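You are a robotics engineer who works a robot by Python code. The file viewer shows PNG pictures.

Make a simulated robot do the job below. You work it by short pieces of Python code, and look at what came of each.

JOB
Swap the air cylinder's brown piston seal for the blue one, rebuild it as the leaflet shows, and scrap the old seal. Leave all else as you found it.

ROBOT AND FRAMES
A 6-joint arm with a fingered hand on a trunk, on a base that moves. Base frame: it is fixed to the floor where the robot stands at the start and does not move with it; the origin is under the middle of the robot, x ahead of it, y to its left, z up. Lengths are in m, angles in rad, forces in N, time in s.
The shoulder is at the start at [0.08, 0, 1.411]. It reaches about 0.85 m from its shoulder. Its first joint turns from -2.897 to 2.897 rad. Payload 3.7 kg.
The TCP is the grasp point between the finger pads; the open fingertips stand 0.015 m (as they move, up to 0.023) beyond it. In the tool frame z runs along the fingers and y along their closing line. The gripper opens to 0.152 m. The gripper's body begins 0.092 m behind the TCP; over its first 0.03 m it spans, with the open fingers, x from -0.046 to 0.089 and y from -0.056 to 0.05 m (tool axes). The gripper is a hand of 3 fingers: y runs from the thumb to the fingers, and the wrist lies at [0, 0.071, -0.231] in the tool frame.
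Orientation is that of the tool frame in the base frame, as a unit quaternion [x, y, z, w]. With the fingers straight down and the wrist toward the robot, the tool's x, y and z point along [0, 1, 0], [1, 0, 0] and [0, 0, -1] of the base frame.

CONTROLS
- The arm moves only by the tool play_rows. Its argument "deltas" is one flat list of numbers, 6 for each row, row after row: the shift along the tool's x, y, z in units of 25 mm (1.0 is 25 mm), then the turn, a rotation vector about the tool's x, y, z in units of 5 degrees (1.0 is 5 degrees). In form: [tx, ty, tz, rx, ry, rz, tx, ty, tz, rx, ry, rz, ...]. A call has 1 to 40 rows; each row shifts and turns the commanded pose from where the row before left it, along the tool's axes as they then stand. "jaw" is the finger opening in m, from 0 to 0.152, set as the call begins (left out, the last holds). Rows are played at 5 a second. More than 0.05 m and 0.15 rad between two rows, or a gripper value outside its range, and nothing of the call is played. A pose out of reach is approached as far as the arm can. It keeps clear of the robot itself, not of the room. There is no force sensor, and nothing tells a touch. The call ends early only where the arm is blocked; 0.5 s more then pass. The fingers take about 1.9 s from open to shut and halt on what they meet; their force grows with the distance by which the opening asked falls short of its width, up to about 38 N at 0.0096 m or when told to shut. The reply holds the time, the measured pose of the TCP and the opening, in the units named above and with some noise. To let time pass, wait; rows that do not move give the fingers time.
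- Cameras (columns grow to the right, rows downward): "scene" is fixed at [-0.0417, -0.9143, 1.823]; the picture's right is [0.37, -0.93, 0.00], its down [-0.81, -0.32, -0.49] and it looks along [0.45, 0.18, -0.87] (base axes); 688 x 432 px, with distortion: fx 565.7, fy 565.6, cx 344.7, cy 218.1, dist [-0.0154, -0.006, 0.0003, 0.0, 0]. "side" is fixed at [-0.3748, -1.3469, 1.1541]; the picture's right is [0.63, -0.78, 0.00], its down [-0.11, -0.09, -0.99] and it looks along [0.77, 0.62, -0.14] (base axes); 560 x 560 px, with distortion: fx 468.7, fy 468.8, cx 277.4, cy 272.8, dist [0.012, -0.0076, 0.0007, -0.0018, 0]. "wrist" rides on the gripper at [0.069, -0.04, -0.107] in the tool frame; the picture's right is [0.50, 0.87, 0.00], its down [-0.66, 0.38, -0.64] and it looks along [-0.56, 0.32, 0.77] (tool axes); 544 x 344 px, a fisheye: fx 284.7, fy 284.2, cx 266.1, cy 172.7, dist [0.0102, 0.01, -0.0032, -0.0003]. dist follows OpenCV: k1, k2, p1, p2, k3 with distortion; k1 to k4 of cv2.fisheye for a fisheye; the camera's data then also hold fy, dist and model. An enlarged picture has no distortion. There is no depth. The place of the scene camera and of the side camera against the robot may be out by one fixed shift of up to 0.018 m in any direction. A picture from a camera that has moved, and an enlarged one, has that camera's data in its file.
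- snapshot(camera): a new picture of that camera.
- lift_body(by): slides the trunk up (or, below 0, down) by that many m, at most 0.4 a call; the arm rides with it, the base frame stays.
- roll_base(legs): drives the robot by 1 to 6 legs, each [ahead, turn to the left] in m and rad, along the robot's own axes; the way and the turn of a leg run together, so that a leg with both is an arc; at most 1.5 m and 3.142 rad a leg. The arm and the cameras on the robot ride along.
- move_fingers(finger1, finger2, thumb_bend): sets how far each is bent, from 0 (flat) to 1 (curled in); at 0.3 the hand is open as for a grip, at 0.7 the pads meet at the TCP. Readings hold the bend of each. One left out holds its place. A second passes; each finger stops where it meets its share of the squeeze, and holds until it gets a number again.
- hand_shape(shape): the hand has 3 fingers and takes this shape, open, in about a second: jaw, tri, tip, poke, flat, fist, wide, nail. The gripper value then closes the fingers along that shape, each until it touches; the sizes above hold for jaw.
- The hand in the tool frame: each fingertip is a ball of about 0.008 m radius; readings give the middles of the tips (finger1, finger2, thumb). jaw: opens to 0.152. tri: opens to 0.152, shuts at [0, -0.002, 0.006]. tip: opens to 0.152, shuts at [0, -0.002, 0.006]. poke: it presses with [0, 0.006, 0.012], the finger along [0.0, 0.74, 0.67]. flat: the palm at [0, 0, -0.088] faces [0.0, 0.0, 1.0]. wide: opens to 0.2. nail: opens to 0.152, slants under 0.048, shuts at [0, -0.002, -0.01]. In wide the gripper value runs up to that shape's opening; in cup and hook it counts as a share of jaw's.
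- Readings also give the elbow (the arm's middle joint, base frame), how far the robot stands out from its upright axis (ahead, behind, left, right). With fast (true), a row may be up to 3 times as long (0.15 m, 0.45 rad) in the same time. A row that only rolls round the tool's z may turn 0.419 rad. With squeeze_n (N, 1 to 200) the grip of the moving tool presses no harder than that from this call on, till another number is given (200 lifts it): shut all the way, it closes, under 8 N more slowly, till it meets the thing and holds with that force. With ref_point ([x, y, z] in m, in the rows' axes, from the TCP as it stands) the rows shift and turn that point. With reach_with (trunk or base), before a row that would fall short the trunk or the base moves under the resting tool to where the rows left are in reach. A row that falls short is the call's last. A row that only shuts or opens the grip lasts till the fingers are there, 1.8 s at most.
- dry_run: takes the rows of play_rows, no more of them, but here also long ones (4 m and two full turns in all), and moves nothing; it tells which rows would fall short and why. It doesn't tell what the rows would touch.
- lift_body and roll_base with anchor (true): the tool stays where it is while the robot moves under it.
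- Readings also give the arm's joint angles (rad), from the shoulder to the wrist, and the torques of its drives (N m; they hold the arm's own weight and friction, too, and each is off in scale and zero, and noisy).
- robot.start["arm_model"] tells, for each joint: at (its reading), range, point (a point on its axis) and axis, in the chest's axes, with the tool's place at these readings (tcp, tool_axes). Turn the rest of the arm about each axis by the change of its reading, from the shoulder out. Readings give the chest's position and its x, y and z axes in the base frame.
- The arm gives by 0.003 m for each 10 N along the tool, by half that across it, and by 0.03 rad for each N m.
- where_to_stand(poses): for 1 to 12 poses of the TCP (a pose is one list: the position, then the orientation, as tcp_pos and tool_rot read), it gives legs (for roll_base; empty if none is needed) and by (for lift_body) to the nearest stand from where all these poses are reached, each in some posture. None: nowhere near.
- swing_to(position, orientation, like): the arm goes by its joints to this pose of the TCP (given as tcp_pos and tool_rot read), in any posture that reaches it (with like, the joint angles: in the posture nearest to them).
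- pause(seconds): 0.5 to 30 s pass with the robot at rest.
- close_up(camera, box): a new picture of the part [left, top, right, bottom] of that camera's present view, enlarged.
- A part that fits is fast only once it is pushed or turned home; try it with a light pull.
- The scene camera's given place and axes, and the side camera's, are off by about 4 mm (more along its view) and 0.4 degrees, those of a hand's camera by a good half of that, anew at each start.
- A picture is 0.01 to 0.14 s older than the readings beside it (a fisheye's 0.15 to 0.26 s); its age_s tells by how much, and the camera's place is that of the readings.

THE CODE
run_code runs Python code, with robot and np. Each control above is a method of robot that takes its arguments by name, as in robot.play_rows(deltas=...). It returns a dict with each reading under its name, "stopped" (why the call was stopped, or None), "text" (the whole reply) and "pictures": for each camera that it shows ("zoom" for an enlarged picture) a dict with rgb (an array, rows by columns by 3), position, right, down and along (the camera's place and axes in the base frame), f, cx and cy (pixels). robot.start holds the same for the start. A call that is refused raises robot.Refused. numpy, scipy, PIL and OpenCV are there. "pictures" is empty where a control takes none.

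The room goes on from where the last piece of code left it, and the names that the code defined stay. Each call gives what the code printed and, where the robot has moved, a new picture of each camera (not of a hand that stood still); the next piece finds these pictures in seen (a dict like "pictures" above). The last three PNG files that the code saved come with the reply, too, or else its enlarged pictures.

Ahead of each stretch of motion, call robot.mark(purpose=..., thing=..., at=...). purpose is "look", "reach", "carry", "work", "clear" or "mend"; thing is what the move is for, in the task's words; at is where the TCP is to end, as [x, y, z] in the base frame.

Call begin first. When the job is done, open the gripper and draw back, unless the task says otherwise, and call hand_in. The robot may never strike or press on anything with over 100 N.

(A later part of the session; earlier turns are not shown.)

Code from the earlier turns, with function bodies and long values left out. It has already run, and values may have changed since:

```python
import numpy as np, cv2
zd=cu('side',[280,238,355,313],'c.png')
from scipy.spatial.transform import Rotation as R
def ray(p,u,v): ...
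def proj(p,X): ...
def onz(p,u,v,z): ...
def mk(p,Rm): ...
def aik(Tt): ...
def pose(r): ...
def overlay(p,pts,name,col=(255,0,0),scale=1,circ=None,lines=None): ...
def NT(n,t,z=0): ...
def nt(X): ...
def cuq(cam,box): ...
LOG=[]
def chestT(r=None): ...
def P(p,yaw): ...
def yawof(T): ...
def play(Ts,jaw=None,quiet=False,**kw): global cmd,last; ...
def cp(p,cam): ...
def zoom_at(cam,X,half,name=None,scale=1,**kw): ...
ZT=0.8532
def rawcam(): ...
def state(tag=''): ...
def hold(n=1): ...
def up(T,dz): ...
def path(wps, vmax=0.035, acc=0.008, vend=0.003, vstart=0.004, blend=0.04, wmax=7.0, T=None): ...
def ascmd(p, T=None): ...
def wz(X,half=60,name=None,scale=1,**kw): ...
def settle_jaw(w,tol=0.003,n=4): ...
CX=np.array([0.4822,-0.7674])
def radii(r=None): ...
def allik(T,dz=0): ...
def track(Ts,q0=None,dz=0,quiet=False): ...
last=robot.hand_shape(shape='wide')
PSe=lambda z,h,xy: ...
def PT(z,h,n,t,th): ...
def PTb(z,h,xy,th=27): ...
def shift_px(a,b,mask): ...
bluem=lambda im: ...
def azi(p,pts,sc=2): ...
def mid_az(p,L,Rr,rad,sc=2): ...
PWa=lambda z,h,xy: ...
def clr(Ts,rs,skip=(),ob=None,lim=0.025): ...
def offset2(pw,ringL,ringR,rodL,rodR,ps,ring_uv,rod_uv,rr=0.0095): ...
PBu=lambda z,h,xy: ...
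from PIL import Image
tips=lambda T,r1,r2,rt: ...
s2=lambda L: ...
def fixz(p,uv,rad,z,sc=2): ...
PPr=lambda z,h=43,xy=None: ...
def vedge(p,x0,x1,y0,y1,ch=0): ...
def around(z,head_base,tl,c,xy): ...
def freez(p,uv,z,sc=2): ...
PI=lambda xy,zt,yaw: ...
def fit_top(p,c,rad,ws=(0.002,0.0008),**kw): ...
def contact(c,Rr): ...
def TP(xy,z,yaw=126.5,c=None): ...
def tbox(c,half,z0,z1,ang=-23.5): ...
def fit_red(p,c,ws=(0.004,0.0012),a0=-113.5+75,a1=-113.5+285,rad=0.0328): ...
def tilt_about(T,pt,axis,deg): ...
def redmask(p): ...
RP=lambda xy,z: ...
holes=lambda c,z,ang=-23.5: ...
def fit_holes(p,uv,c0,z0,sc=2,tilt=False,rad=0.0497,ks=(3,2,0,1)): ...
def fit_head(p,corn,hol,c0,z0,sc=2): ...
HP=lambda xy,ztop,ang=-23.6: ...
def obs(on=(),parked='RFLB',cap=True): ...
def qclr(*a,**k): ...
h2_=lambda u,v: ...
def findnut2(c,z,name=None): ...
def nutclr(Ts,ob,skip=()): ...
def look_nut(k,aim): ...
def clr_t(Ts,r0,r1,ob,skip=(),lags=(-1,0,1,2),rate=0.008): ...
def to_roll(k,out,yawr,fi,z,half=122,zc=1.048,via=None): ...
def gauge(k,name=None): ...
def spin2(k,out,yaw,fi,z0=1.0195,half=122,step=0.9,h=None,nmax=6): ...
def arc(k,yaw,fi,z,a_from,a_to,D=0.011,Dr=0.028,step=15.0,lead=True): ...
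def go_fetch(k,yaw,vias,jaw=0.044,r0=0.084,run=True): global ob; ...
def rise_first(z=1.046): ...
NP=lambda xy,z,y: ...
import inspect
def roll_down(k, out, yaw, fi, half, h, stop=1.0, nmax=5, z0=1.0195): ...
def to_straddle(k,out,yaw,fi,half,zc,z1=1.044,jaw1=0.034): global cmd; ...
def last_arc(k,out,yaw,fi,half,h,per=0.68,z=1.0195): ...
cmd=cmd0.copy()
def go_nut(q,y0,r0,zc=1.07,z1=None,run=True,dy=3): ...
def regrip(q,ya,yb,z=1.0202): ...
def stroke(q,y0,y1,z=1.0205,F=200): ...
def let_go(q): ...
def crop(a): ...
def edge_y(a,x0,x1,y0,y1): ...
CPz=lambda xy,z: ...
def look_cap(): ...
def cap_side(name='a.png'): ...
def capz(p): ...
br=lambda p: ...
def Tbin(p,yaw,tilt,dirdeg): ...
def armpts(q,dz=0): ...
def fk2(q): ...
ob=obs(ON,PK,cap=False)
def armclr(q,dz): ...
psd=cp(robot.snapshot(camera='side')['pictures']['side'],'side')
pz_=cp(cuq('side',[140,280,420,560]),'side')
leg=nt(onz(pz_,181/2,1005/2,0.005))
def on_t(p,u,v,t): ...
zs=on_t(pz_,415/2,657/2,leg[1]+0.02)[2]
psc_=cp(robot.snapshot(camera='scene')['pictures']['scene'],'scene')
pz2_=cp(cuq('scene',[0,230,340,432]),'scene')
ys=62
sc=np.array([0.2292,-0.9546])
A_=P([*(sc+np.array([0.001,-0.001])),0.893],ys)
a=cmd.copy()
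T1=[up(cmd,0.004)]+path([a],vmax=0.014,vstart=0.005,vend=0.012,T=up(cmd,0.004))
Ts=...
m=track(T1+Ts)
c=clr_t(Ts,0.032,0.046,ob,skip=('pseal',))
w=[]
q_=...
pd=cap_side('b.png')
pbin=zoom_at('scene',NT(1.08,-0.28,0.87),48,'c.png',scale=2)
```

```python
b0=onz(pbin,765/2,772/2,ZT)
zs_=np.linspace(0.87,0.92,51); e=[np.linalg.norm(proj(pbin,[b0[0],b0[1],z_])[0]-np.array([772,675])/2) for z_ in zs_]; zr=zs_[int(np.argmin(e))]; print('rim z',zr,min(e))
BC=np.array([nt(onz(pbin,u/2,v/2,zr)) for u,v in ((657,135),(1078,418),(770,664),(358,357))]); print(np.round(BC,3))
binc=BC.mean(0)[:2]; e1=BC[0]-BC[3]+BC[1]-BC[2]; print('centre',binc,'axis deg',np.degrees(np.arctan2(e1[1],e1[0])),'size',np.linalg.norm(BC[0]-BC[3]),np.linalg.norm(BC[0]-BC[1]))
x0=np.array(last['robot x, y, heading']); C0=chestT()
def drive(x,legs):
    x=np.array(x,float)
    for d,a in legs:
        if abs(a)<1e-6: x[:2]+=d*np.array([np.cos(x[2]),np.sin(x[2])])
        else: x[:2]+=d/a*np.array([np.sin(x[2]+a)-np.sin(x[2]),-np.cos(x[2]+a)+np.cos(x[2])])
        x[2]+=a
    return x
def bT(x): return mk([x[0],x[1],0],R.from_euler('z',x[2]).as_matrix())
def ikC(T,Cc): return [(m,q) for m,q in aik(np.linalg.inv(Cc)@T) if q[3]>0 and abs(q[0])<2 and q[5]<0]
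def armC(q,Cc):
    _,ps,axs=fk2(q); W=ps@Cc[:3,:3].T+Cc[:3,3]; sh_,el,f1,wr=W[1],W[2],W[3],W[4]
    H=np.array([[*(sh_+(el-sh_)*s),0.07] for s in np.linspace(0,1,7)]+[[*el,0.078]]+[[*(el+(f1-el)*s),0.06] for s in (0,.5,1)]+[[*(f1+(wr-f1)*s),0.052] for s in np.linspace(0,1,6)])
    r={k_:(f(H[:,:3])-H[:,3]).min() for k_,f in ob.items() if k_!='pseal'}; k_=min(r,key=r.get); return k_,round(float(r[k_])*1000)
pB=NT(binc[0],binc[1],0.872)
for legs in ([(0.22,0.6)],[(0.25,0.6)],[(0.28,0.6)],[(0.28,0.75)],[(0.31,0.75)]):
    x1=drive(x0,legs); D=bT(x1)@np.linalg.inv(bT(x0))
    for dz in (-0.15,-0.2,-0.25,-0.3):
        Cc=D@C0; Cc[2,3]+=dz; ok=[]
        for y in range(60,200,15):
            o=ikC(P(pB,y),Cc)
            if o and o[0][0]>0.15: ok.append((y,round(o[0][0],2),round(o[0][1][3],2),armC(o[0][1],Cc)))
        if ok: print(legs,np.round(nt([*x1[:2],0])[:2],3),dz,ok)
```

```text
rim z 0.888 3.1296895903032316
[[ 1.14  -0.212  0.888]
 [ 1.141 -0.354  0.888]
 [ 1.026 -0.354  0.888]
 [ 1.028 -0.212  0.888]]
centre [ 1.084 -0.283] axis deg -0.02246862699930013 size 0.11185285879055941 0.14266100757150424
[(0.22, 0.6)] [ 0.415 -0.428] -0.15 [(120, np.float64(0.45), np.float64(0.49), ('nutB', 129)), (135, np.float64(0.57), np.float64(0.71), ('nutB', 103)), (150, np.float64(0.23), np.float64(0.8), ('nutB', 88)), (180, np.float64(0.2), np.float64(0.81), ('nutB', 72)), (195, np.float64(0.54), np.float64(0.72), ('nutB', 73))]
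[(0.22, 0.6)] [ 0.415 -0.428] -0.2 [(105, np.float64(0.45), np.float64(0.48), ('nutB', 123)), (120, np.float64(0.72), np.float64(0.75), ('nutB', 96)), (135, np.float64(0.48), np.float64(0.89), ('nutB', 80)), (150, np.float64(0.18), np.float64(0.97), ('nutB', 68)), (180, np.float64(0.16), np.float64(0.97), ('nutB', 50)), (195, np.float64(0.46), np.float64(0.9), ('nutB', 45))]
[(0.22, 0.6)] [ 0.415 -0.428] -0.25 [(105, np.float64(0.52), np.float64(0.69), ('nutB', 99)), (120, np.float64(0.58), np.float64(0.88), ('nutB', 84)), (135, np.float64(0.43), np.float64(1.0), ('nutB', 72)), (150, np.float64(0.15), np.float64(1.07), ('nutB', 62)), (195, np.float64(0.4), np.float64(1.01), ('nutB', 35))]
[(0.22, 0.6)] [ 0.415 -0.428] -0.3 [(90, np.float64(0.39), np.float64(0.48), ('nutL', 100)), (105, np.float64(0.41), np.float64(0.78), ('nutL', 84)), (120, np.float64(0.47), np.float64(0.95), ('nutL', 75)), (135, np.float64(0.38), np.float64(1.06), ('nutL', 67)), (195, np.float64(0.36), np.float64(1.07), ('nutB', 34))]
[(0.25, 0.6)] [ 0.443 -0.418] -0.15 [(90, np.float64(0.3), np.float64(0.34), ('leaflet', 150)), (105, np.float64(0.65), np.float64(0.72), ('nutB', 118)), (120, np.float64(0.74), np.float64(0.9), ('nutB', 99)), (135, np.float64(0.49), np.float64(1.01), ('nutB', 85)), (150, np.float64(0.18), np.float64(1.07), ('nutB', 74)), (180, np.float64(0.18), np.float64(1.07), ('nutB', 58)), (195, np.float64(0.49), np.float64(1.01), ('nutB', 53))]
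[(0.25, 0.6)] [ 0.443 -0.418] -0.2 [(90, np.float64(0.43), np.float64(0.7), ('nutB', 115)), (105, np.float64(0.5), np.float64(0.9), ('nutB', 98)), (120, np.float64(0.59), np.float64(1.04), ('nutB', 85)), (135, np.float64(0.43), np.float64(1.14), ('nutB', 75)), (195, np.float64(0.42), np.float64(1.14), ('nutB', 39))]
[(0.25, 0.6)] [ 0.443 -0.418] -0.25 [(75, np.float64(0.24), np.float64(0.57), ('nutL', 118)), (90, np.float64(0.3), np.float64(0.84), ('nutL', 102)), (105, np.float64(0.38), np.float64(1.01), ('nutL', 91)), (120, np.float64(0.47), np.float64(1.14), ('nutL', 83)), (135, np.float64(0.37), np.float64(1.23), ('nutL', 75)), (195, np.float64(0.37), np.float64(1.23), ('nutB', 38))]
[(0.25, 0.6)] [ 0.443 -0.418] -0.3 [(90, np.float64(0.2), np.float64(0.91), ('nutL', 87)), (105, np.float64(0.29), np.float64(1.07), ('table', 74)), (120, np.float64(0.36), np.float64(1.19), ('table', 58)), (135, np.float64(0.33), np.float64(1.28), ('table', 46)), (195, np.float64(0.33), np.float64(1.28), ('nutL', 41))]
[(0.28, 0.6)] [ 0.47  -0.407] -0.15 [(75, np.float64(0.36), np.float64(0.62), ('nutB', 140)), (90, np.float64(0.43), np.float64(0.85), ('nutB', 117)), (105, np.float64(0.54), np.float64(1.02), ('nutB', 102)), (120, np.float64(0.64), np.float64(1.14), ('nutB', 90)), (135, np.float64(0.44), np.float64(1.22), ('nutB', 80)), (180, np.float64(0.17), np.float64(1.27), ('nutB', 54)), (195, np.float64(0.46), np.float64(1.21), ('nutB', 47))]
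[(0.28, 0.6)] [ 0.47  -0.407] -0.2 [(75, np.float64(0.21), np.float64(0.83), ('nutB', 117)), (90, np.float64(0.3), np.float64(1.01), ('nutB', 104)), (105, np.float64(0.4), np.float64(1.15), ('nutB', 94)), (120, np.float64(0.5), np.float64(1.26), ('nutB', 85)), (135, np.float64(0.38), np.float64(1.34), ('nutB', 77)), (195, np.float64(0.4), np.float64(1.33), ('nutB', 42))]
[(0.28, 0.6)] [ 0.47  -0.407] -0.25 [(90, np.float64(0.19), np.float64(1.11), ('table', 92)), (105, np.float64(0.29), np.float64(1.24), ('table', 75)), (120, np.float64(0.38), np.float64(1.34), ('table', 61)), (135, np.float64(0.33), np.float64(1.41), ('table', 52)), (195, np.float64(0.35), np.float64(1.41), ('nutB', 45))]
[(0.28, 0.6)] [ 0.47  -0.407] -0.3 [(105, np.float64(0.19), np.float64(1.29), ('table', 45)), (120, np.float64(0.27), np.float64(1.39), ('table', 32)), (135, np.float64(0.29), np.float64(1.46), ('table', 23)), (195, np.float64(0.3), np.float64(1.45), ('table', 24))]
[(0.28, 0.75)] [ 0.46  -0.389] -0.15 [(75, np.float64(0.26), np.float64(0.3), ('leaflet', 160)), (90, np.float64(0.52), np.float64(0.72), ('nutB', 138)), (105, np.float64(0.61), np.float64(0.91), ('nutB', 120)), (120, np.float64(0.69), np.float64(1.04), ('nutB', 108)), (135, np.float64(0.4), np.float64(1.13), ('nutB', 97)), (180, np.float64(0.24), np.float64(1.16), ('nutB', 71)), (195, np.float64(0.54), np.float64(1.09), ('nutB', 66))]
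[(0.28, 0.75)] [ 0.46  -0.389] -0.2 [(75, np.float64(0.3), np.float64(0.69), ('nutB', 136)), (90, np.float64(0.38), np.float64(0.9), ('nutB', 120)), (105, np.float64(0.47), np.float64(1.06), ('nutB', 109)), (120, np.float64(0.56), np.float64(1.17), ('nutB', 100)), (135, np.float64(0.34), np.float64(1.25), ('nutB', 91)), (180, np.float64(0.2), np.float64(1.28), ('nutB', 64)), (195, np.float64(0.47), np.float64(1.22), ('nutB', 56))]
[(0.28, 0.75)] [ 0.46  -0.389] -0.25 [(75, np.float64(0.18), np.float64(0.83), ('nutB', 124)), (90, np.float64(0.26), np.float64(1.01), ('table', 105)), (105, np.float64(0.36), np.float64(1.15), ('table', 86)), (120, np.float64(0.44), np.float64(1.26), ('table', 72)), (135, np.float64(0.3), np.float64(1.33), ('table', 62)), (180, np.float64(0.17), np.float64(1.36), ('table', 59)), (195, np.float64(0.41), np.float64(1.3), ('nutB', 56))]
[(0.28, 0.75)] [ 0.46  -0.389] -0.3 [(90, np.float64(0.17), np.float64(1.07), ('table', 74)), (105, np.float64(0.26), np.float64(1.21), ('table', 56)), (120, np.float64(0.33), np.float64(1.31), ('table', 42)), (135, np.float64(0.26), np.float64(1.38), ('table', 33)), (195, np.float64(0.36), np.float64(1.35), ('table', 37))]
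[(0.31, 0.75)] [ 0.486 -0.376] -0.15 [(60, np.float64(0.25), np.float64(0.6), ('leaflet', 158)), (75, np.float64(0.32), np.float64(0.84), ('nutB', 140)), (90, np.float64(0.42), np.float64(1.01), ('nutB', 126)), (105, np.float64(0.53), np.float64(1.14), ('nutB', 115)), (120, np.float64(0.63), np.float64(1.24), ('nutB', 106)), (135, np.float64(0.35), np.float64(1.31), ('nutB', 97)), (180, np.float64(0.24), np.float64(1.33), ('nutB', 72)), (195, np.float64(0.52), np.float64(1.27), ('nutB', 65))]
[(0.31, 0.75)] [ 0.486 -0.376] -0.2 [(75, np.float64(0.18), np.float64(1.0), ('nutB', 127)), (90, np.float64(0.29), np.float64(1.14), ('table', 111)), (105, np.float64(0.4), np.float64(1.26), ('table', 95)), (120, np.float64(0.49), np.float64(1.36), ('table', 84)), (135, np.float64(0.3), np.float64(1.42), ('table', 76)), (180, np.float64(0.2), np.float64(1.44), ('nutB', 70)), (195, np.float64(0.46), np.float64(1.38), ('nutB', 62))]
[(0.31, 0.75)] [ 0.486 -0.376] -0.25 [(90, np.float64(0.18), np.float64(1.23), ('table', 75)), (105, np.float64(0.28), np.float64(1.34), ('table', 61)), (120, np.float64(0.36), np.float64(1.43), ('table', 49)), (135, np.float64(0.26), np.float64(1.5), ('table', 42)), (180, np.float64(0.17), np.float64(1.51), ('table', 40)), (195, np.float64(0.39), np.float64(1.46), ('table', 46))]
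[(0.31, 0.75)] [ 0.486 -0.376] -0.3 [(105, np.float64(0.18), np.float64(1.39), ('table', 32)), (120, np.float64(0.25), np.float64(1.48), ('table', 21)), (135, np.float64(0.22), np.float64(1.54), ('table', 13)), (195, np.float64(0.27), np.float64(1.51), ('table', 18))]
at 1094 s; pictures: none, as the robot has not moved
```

```python
legs=[(0.25,0.6)]; x1=drive(x0,legs); D=bT(x1)@np.linalg.inv(bT(x0)); yb=126.5
Fin=P(NT(binc[0],binc[1],1.145),yb); Pre=np.linalg.inv(D)@Fin; print(np.round(nt(Pre[:3,3]),3),round(yawof(Pre),1),[(round(m,2),np.round(q_,2)) for m,q_ in ikC(Pre,C0)])
sw=[bT(drive(x0,[(0.25*s,0.6*s)]))@np.linalg.inv(bT(x0)) for s in np.linspace(0.001,1,16)]
print(clr([d@Pre for d in sw],(0.033,)*3,ob=ob,lim=0.15)); qP=ikC(Pre,C0)[0][1]; print(min([armC(qP,d@C0) for d in sw],key=lambda t:t[1]))
G=P([*(sc+np.array([0.001,-0.001])),0.8658],ys)
play(path([G],vmax=0.009,vstart=0.004,vend=0.002),quiet=True); state('at old seal')
play(hold(1),jaw=0,squeeze_n=6,quiet=True); play(hold(2),quiet=True); state('old seal grip'); print(radii())
pw=wz([*sc,0.862],80,'a.png',circ=[([*sc,ZT+0.0105],0.0248)]); _=zoom_at('side',[*sc,0.865],30,'b.png')
```

```text
[ 0.818 -0.758  1.145] 92.1 [(np.float64(0.45), array([ 0.44,  0.9 ,  0.  ,  1.21, -0.46, -1.56, -2.51]))]
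leaflet 21.0@7(f2.2)
0.020999999999999915
('capon', 133)
at old seal cam-cmd mm [-0.1  0.8 -0.8] [ 0.13 -0.18  0.1 ] | read-cmd [ 0.3 -0.2  0.2] [ 0.06 -0.25  0.09] | grip c [-0.2  0.4] dia 76.5 tipz [0.006 0.005 0.006] tq [0.82, 11.12, -0.06, 5.13, -0.5, 0.15, 0.14]
old seal grip cam-cmd mm [-0.2  0.8 -0.9] [ 0.17 -0.18  0.08] | read-cmd [ 0.2 -0.1  0.1] [ 0.17 -0.28  0.09] | grip c [0.7 2.8] dia 45.4 tipz [0.006 0.006 0.006] tq [0.79, 11.41, -0.15, 5.13, -0.52, 0.28, 0.17]
[0.033 0.031 0.028]
at 1097 s; pictures: scene, wrist, side, a.png, b.png
```

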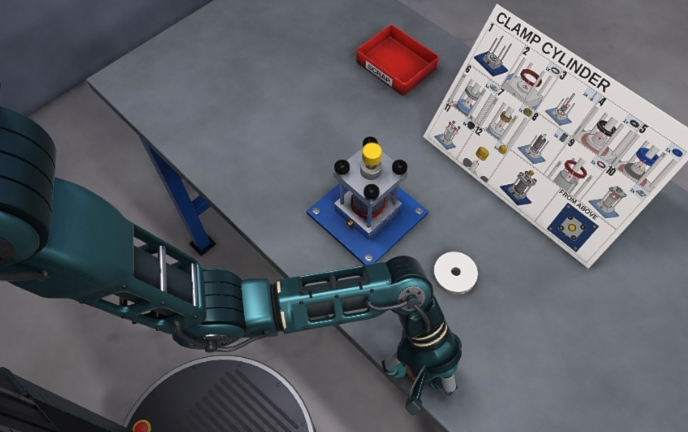

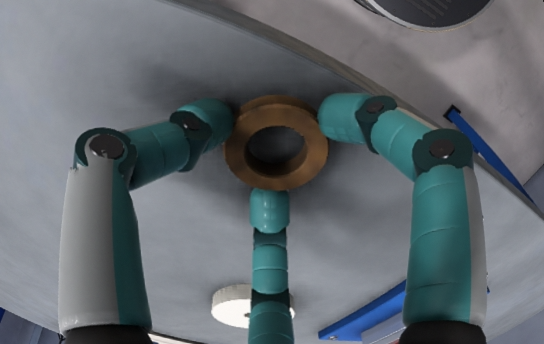

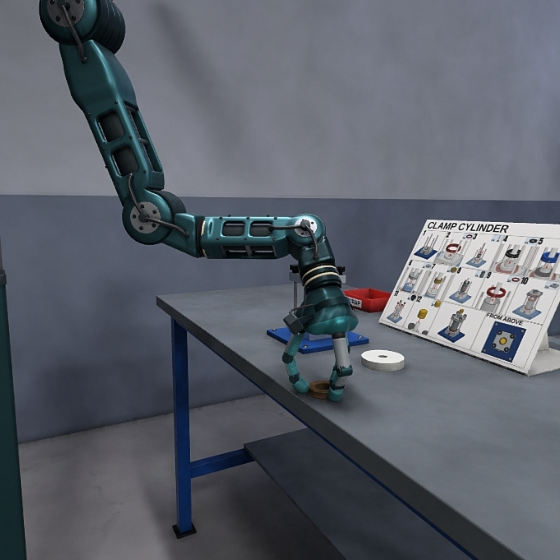

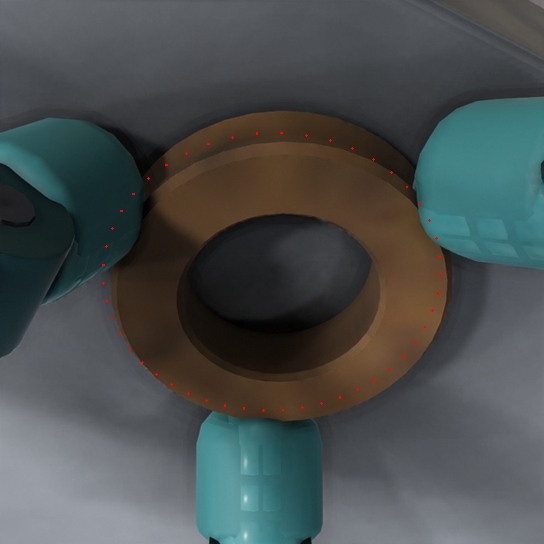

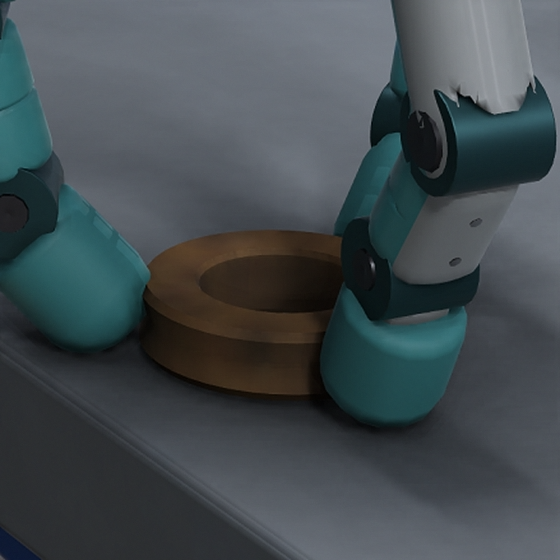

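```python
robot.mark(purpose='carry',thing='old brown seal',at=list(NT(binc[0],binc[1],0.872)))
a=up(cmd,0.016); b=P(NT(0.61,-0.783,0.905),ys+3)
play(path([(a,0.007),(b,0.012)],vmax=0.012,vstart=0.003,vend=0.008,blend=0.008),quiet=True); state('old seal up'); print(radii())
pw=wz(cmd[:3,3]-[0,0,0.004],80,'a.png'); _=zoom_at('side',cmd[:3,3],30,'b.png')
```

```text
old seal up cam-cmd mm [ 0.2 -1.5 -1.7] [ 0.01 -0.16  0.17] | read-cmd [ 1.7 -0.7  0.4] [-0.05 -0.22  0.04] | grip c [0.7 2.8] dia 45.4 tipz [0.006 0.006 0.006] tq [1.45, 12.44, -0.21, 5.07, -0.43, 0.45, 0.01]
[0.033 0.031 0.028]
at 1099 s; pictures: scene, wrist, side, a.png, b.png
```

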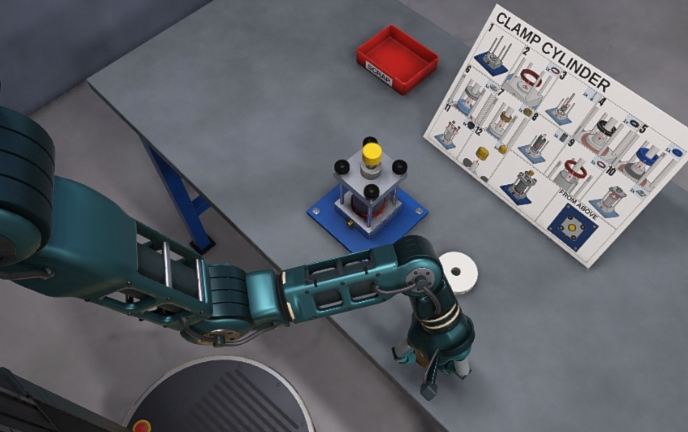

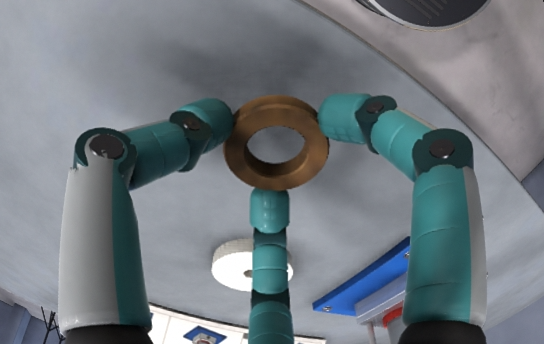

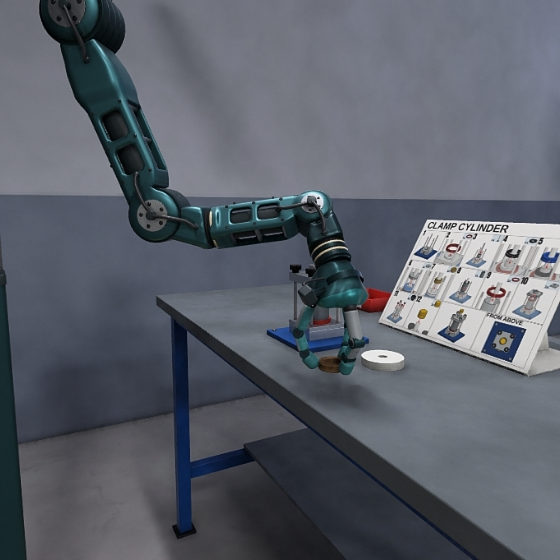

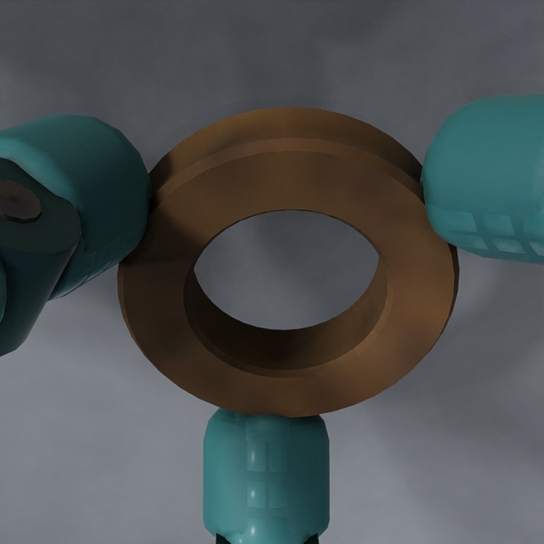

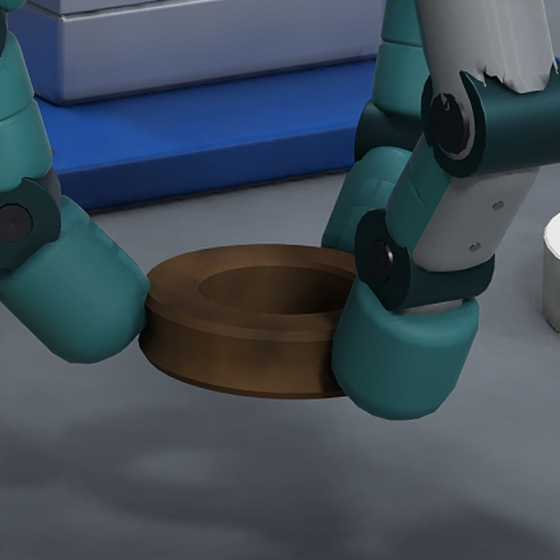

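```python
Pre[2,3]=1.150
Ts=path([Pre],vmax=0.028,vstart=0.006,vend=0.003,acc=0.006)
m=track(Ts); c=clr(Ts,(0.033,)*3,ob=ob,skip=('pseal','table')); assert m>0.1 and c>0.02
play(Ts,quiet=True); state('carry height'); print(radii(),last['chest position'],last['elbow'])
pw2=wz(cmd[:3,3]-[0,0,0.004],80); Image.fromarray(np.hstack([pw['rgb'],pw2['rgb']])).save('a.png')
pd=cap_side('b.png'); print(capz(pd),{s:gauge(s) for s in 'FBLR'})
```

```text
rows 15 min margin 0.42 @10 max jump 0.07 min |q6| 1.35 end q [ 0.442  0.905  0.     1.216 -0.456 -1.573 -2.518]

carry height cam-cmd mm [-3.3 -0.   2.6] [ 0.19 -0.18 -0.11] | read-cmd [-1.2 -0.4  4.1] [ 0.12 -0.11 -0.17] | grip c [0.7 2.8] dia 45.4 tipz [0.006 0.006 0.006] tq [0.8, 20.13, 0.05, 4.92, -0.3, 0.54, 0.18]
[0.033 0.031 0.028] [-0.0082, -0.5511, 1.4565] [0.2728, -0.7791, 1.2745]
1044.89 {'F': -0.04, 'B': -0.07, 'L': 0.0, 'R': -0.09}
at 1102 s; pictures: scene, wrist, side, a.png, b.png
```

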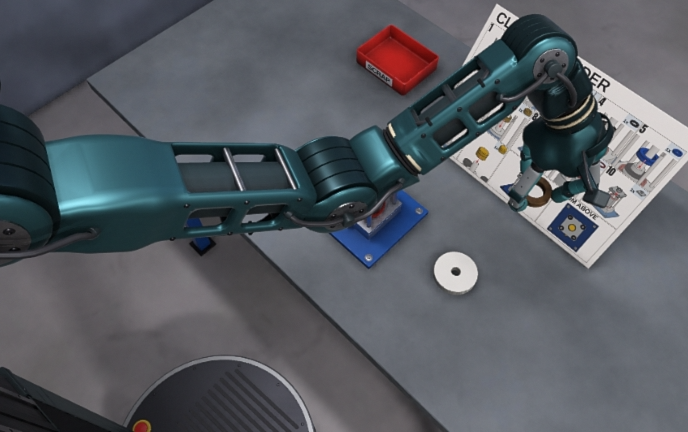

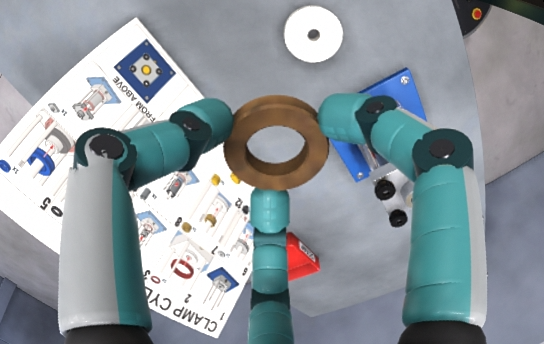

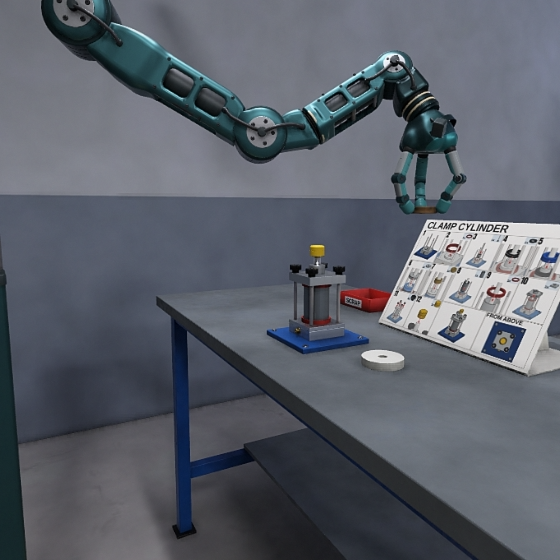

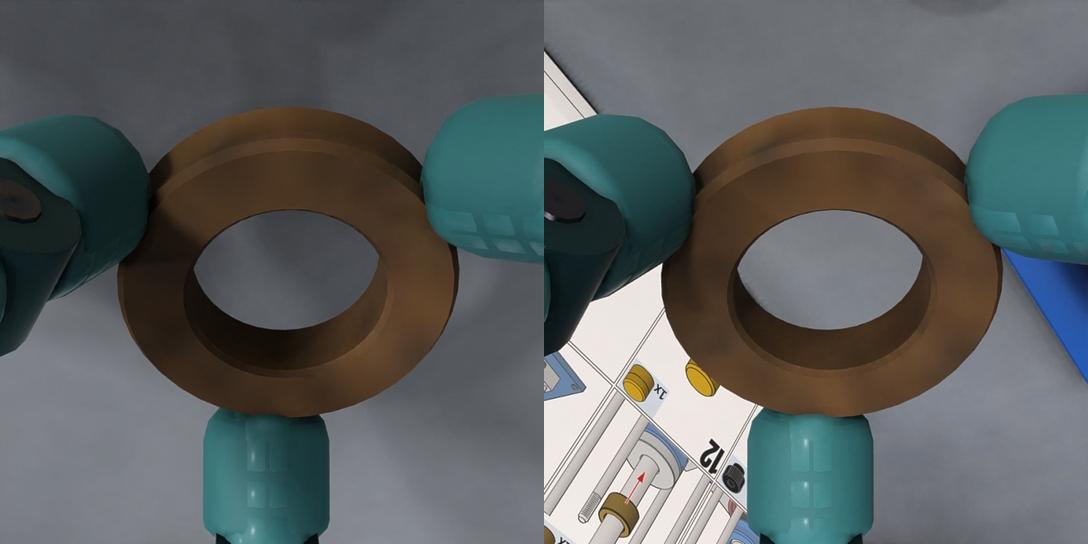

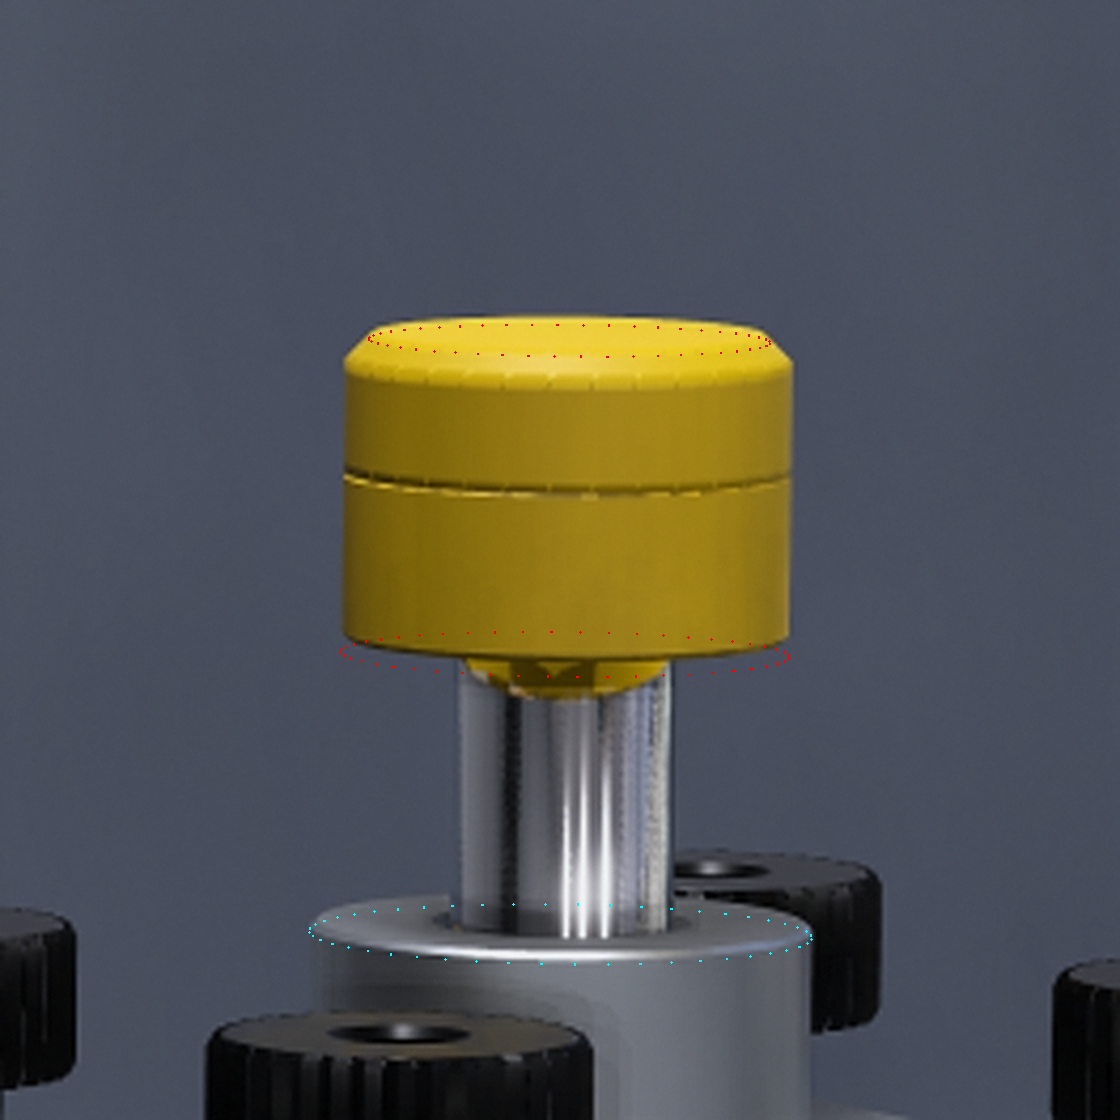

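```python
pl=cuq('side',[375,205,560,390]); 
pl2=cuq('side',[470,300,560,380])
c_,f_=zd,zd['f']
now=cp(cuq('side',[280,238,355,313]),'side'); print(zd['f'],zd['cx'],zd['cy'],now['f'],now['cx'],now['cy'])
full=zoom_at('side',[*CX[:2],0.96],58)
Image.fromarray(np.hstack([zd['rgb'],now['rgb'],full['rgb']])).save('a.png')
Image.fromarray(np.hstack([np.array(Image.fromarray(pl['rgb']).resize((900,900),Image.LANCZOS)),np.array(Image.fromarray(pl2['rgb']).resize((900,900),Image.LANCZOS))])).save('b.png')
s0_=robot.start['pictures']['scene']['rgb']; Image.fromarray(np.hstack([s0_,robot.snapshot(camera='scene')['pictures']['scene']['rgb']])).save('c.png')
```

```text
3498.2 -19.7 259.7 3498.2 -19.7 259.7
at 1102 s; pictures: a.png, b.png, c.png
```

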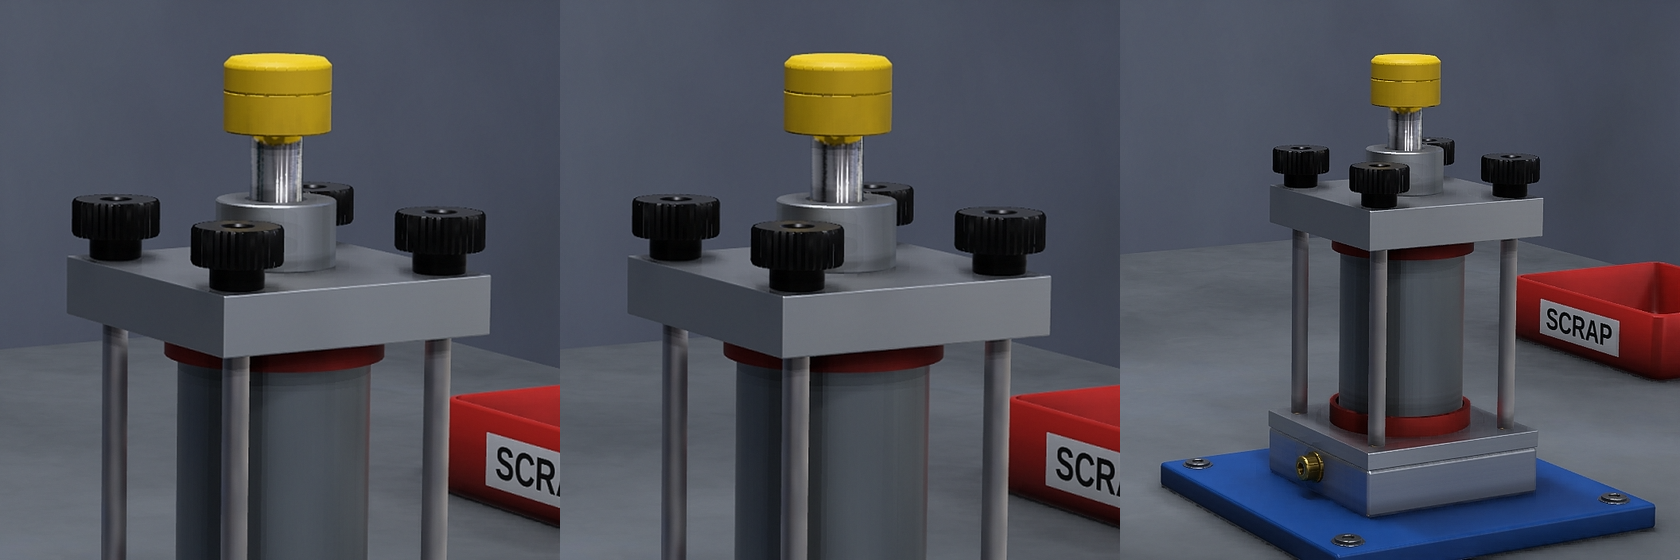

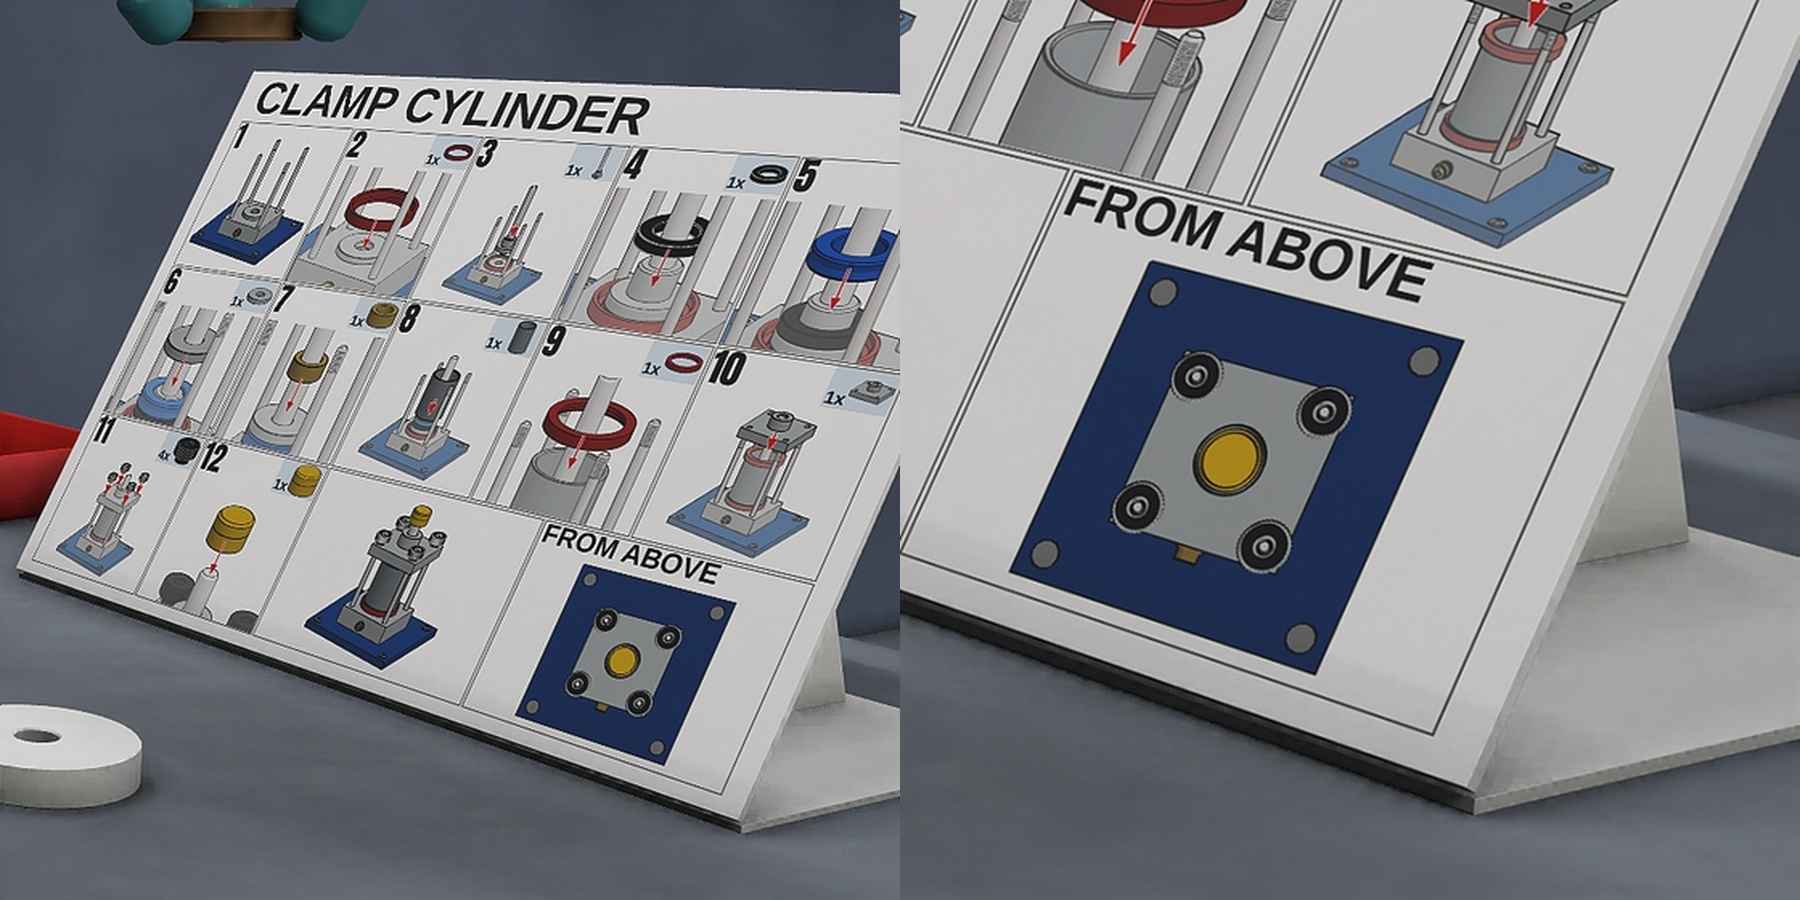

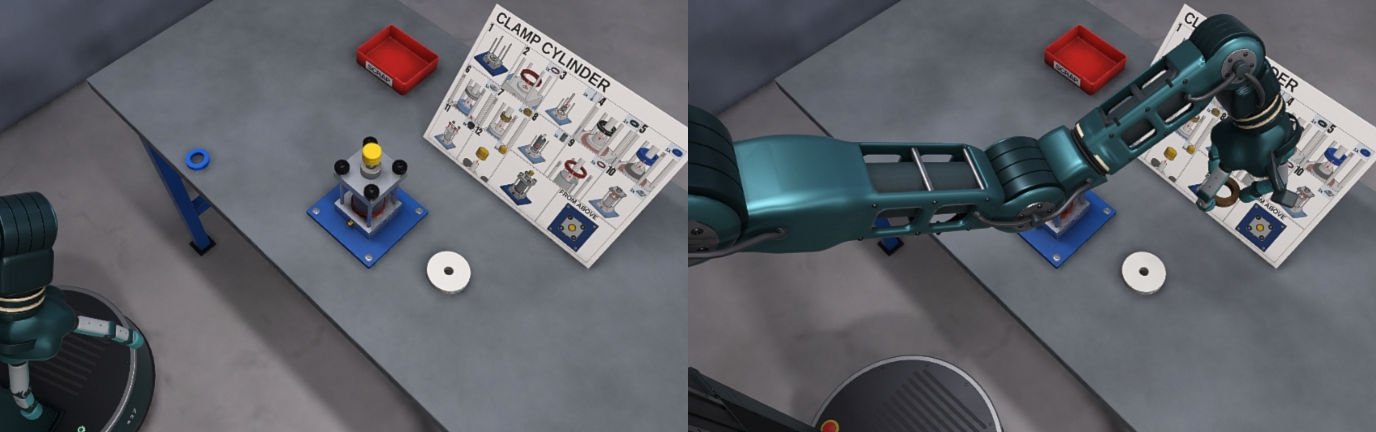

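```python
xa=np.array(last['robot x, y, heading']); Ca=chestT(); Ua=pose(last)
last=robot.roll_base(legs=[[0.25,0.6]]); LOG.append(last); print(last['stopped'],last['time_s'],last['robot x, y, heading'],'planned',np.round(drive(xa,[(0.25,0.6)]),4))
xb=np.array(last['robot x, y, heading']); cmd=bT(xb)@np.linalg.inv(bT(xa))@cmd
state('over bin'); print(np.round(nt(cmd[:3,3]),3),round(yawof(cmd),1),radii(),last['joint angles'],last['chest position'],last['stands out'])
for dz in (-0.1,-0.2): 
    Cc=chestT().copy(); Cc[2,3]+=dz; print(dz,armC(np.array(last['joint angles']),Cc)); clr([up(cmd,dz)],(0.033,)*3,ob=ob,lim=0.12)
```

```text
None 1104.6 [0.2485, -0.5599, 0.259] planned [ 0.239 -0.56   0.262]
over bin cam-cmd mm [0.6 1.3 1.1] [ 0.   -0.06  0.43] | read-cmd [0.5 1.  2.1] [ 0.04 -0.11  0.4 ] | grip c [1.  2.6] dia 45.0 tipz [0.006 0.006 0.006] tq [1.1, 20.62, 0.01, 3.66, -0.41, 0.55, 0.15]
[ 1.093 -0.282  1.15 ] 126.3 [0.033 0.031 0.028] [0.449, 0.908, 0.0, 1.227, -0.449, -1.578, -2.529] [0.2498, -0.5592, 1.4548] [0.639, 0.268, 0.304, 0.384]
-0.1 ('nutB', 144)
leaflet 86.1@0(cam)
-0.2 ('nutB', 94)
leaflet 70.9@0(cam)  table 82.8@0(f1.2)
at 1105 s; pictures: scene, wrist, side
```

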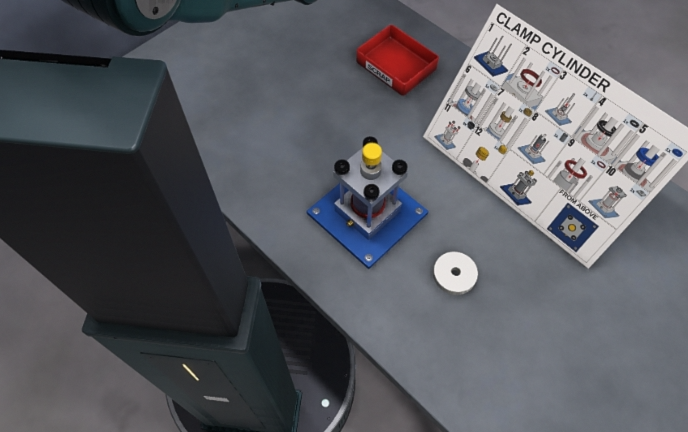

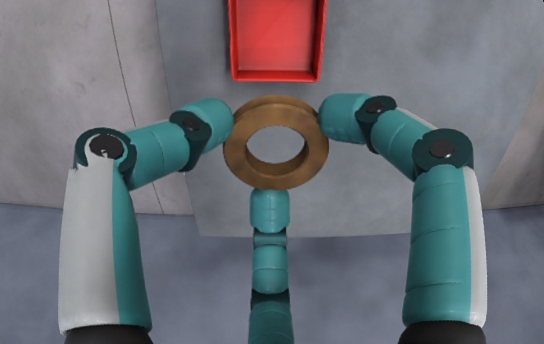

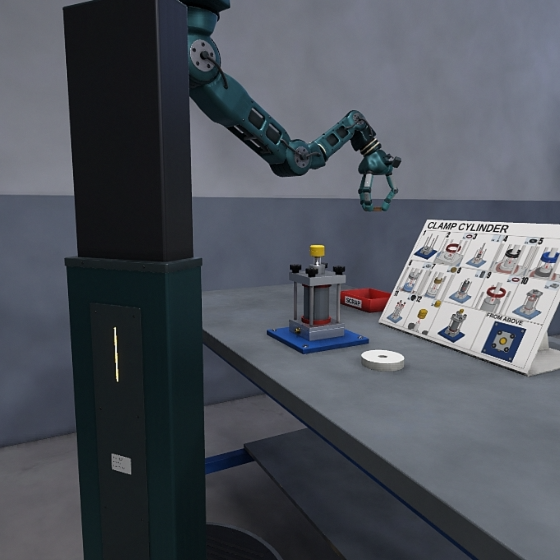

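```python
za=last['chest position'][2]
last=robot.lift_body(by=-0.2); LOG.append(last); print(last['stopped'],last['time_s'],last['chest position'])
cmd=up(cmd,-0.2); state('above bin'); print(np.round(nt(cmd[:3,3]),3),radii(),last['joint angles'])
rim=np.array([NT(b[0],b[1],zr) for b in BC]); L_=[np.array([rim[i]+(rim[(i+1)%4]-rim[i])*s for s in np.linspace(0,1,12)]) for i in range(4)]
pwb=ascmd(rawcam()); overlay(pwb,None,'a.png',scale=2,lines=L_,col=(0,255,0))
_=zoom_at('side',NT(binc[0],binc[1],0.90),36,'b.png',lines=L_)
_=zoom_at('scene',NT(binc[0],binc[1],0.90),48,'c.png',lines=L_)
def binwall(X):
    Q=np.array([nt(x) for x in X]); dn=np.abs(Q[:,0]-binc[0])-0.0555; dt=np.abs(Q[:,1]-binc[1])-0.071
    d2=np.where((dn>0)&(dt>0),np.hypot(dn,dt),np.abs(np.maximum(dn,dt)))-0.002; return np.hypot(d2,np.maximum(Q[:,2]-zr,0))
ob['bin']=binwall
for dn in (-0.003,0,0.003):
  for dt in (-0.006,0):
    for r_ in (0.033,0.038):
        print(dn,dt,r_,end=' '); clr([P(NT(binc[0]+dn,binc[1]+dt,0.872),126.5)],(r_,)*3,ob={'bin':binwall},lim=0.05)
```

```text
None 1107.6 [0.2471, -0.5598, 1.2553]
above bin cam-cmd mm [-0.9  0.3  2.1] [ 0.1  -0.16  0.37] | read-cmd [0.1 0.6 3.3] [ 0.07 -0.22  0.4 ] | grip c [1.  2.6] dia 45.0 tipz [0.006 0.005 0.006] tq [0.53, 19.89, -0.1, 4.89, -0.38, 0.7, 0.17]
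[ 1.093 -0.282  0.95 ] [0.033 0.031 0.028] [0.449, 0.909, 0.0, 1.225, -0.449, -1.578, -2.531]
-0.003 -0.006 0.033 bin -2.5@0(f1.1)
-0.003 -0.006 0.038 bin -4.2@0(f1.1)
-0.003 0 0.033 bin -2.5@0(f1.1)
-0.003 0 0.038 bin -4.2@0(f1.1)
0 -0.006 0.033 bin 0.3@0(ft.1)
0 -0.006 0.038 bin -1.6@0(ft.1)
0 0 0.033 bin 0.3@0(ft.1)
0 0 0.038 bin -1.6@0(ft.1)
0.003 -0.006 0.033 bin -2.5@0(ft.1)
0.003 -0.006 0.038 bin -4.2@0(ft.1)
0.003 0 0.033 bin -2.5@0(ft.1)
0.003 0 0.038 bin -4.2@0(ft.1)
at 1108 s; pictures: scene, wrist, side, a.png, b.png, c.png
```

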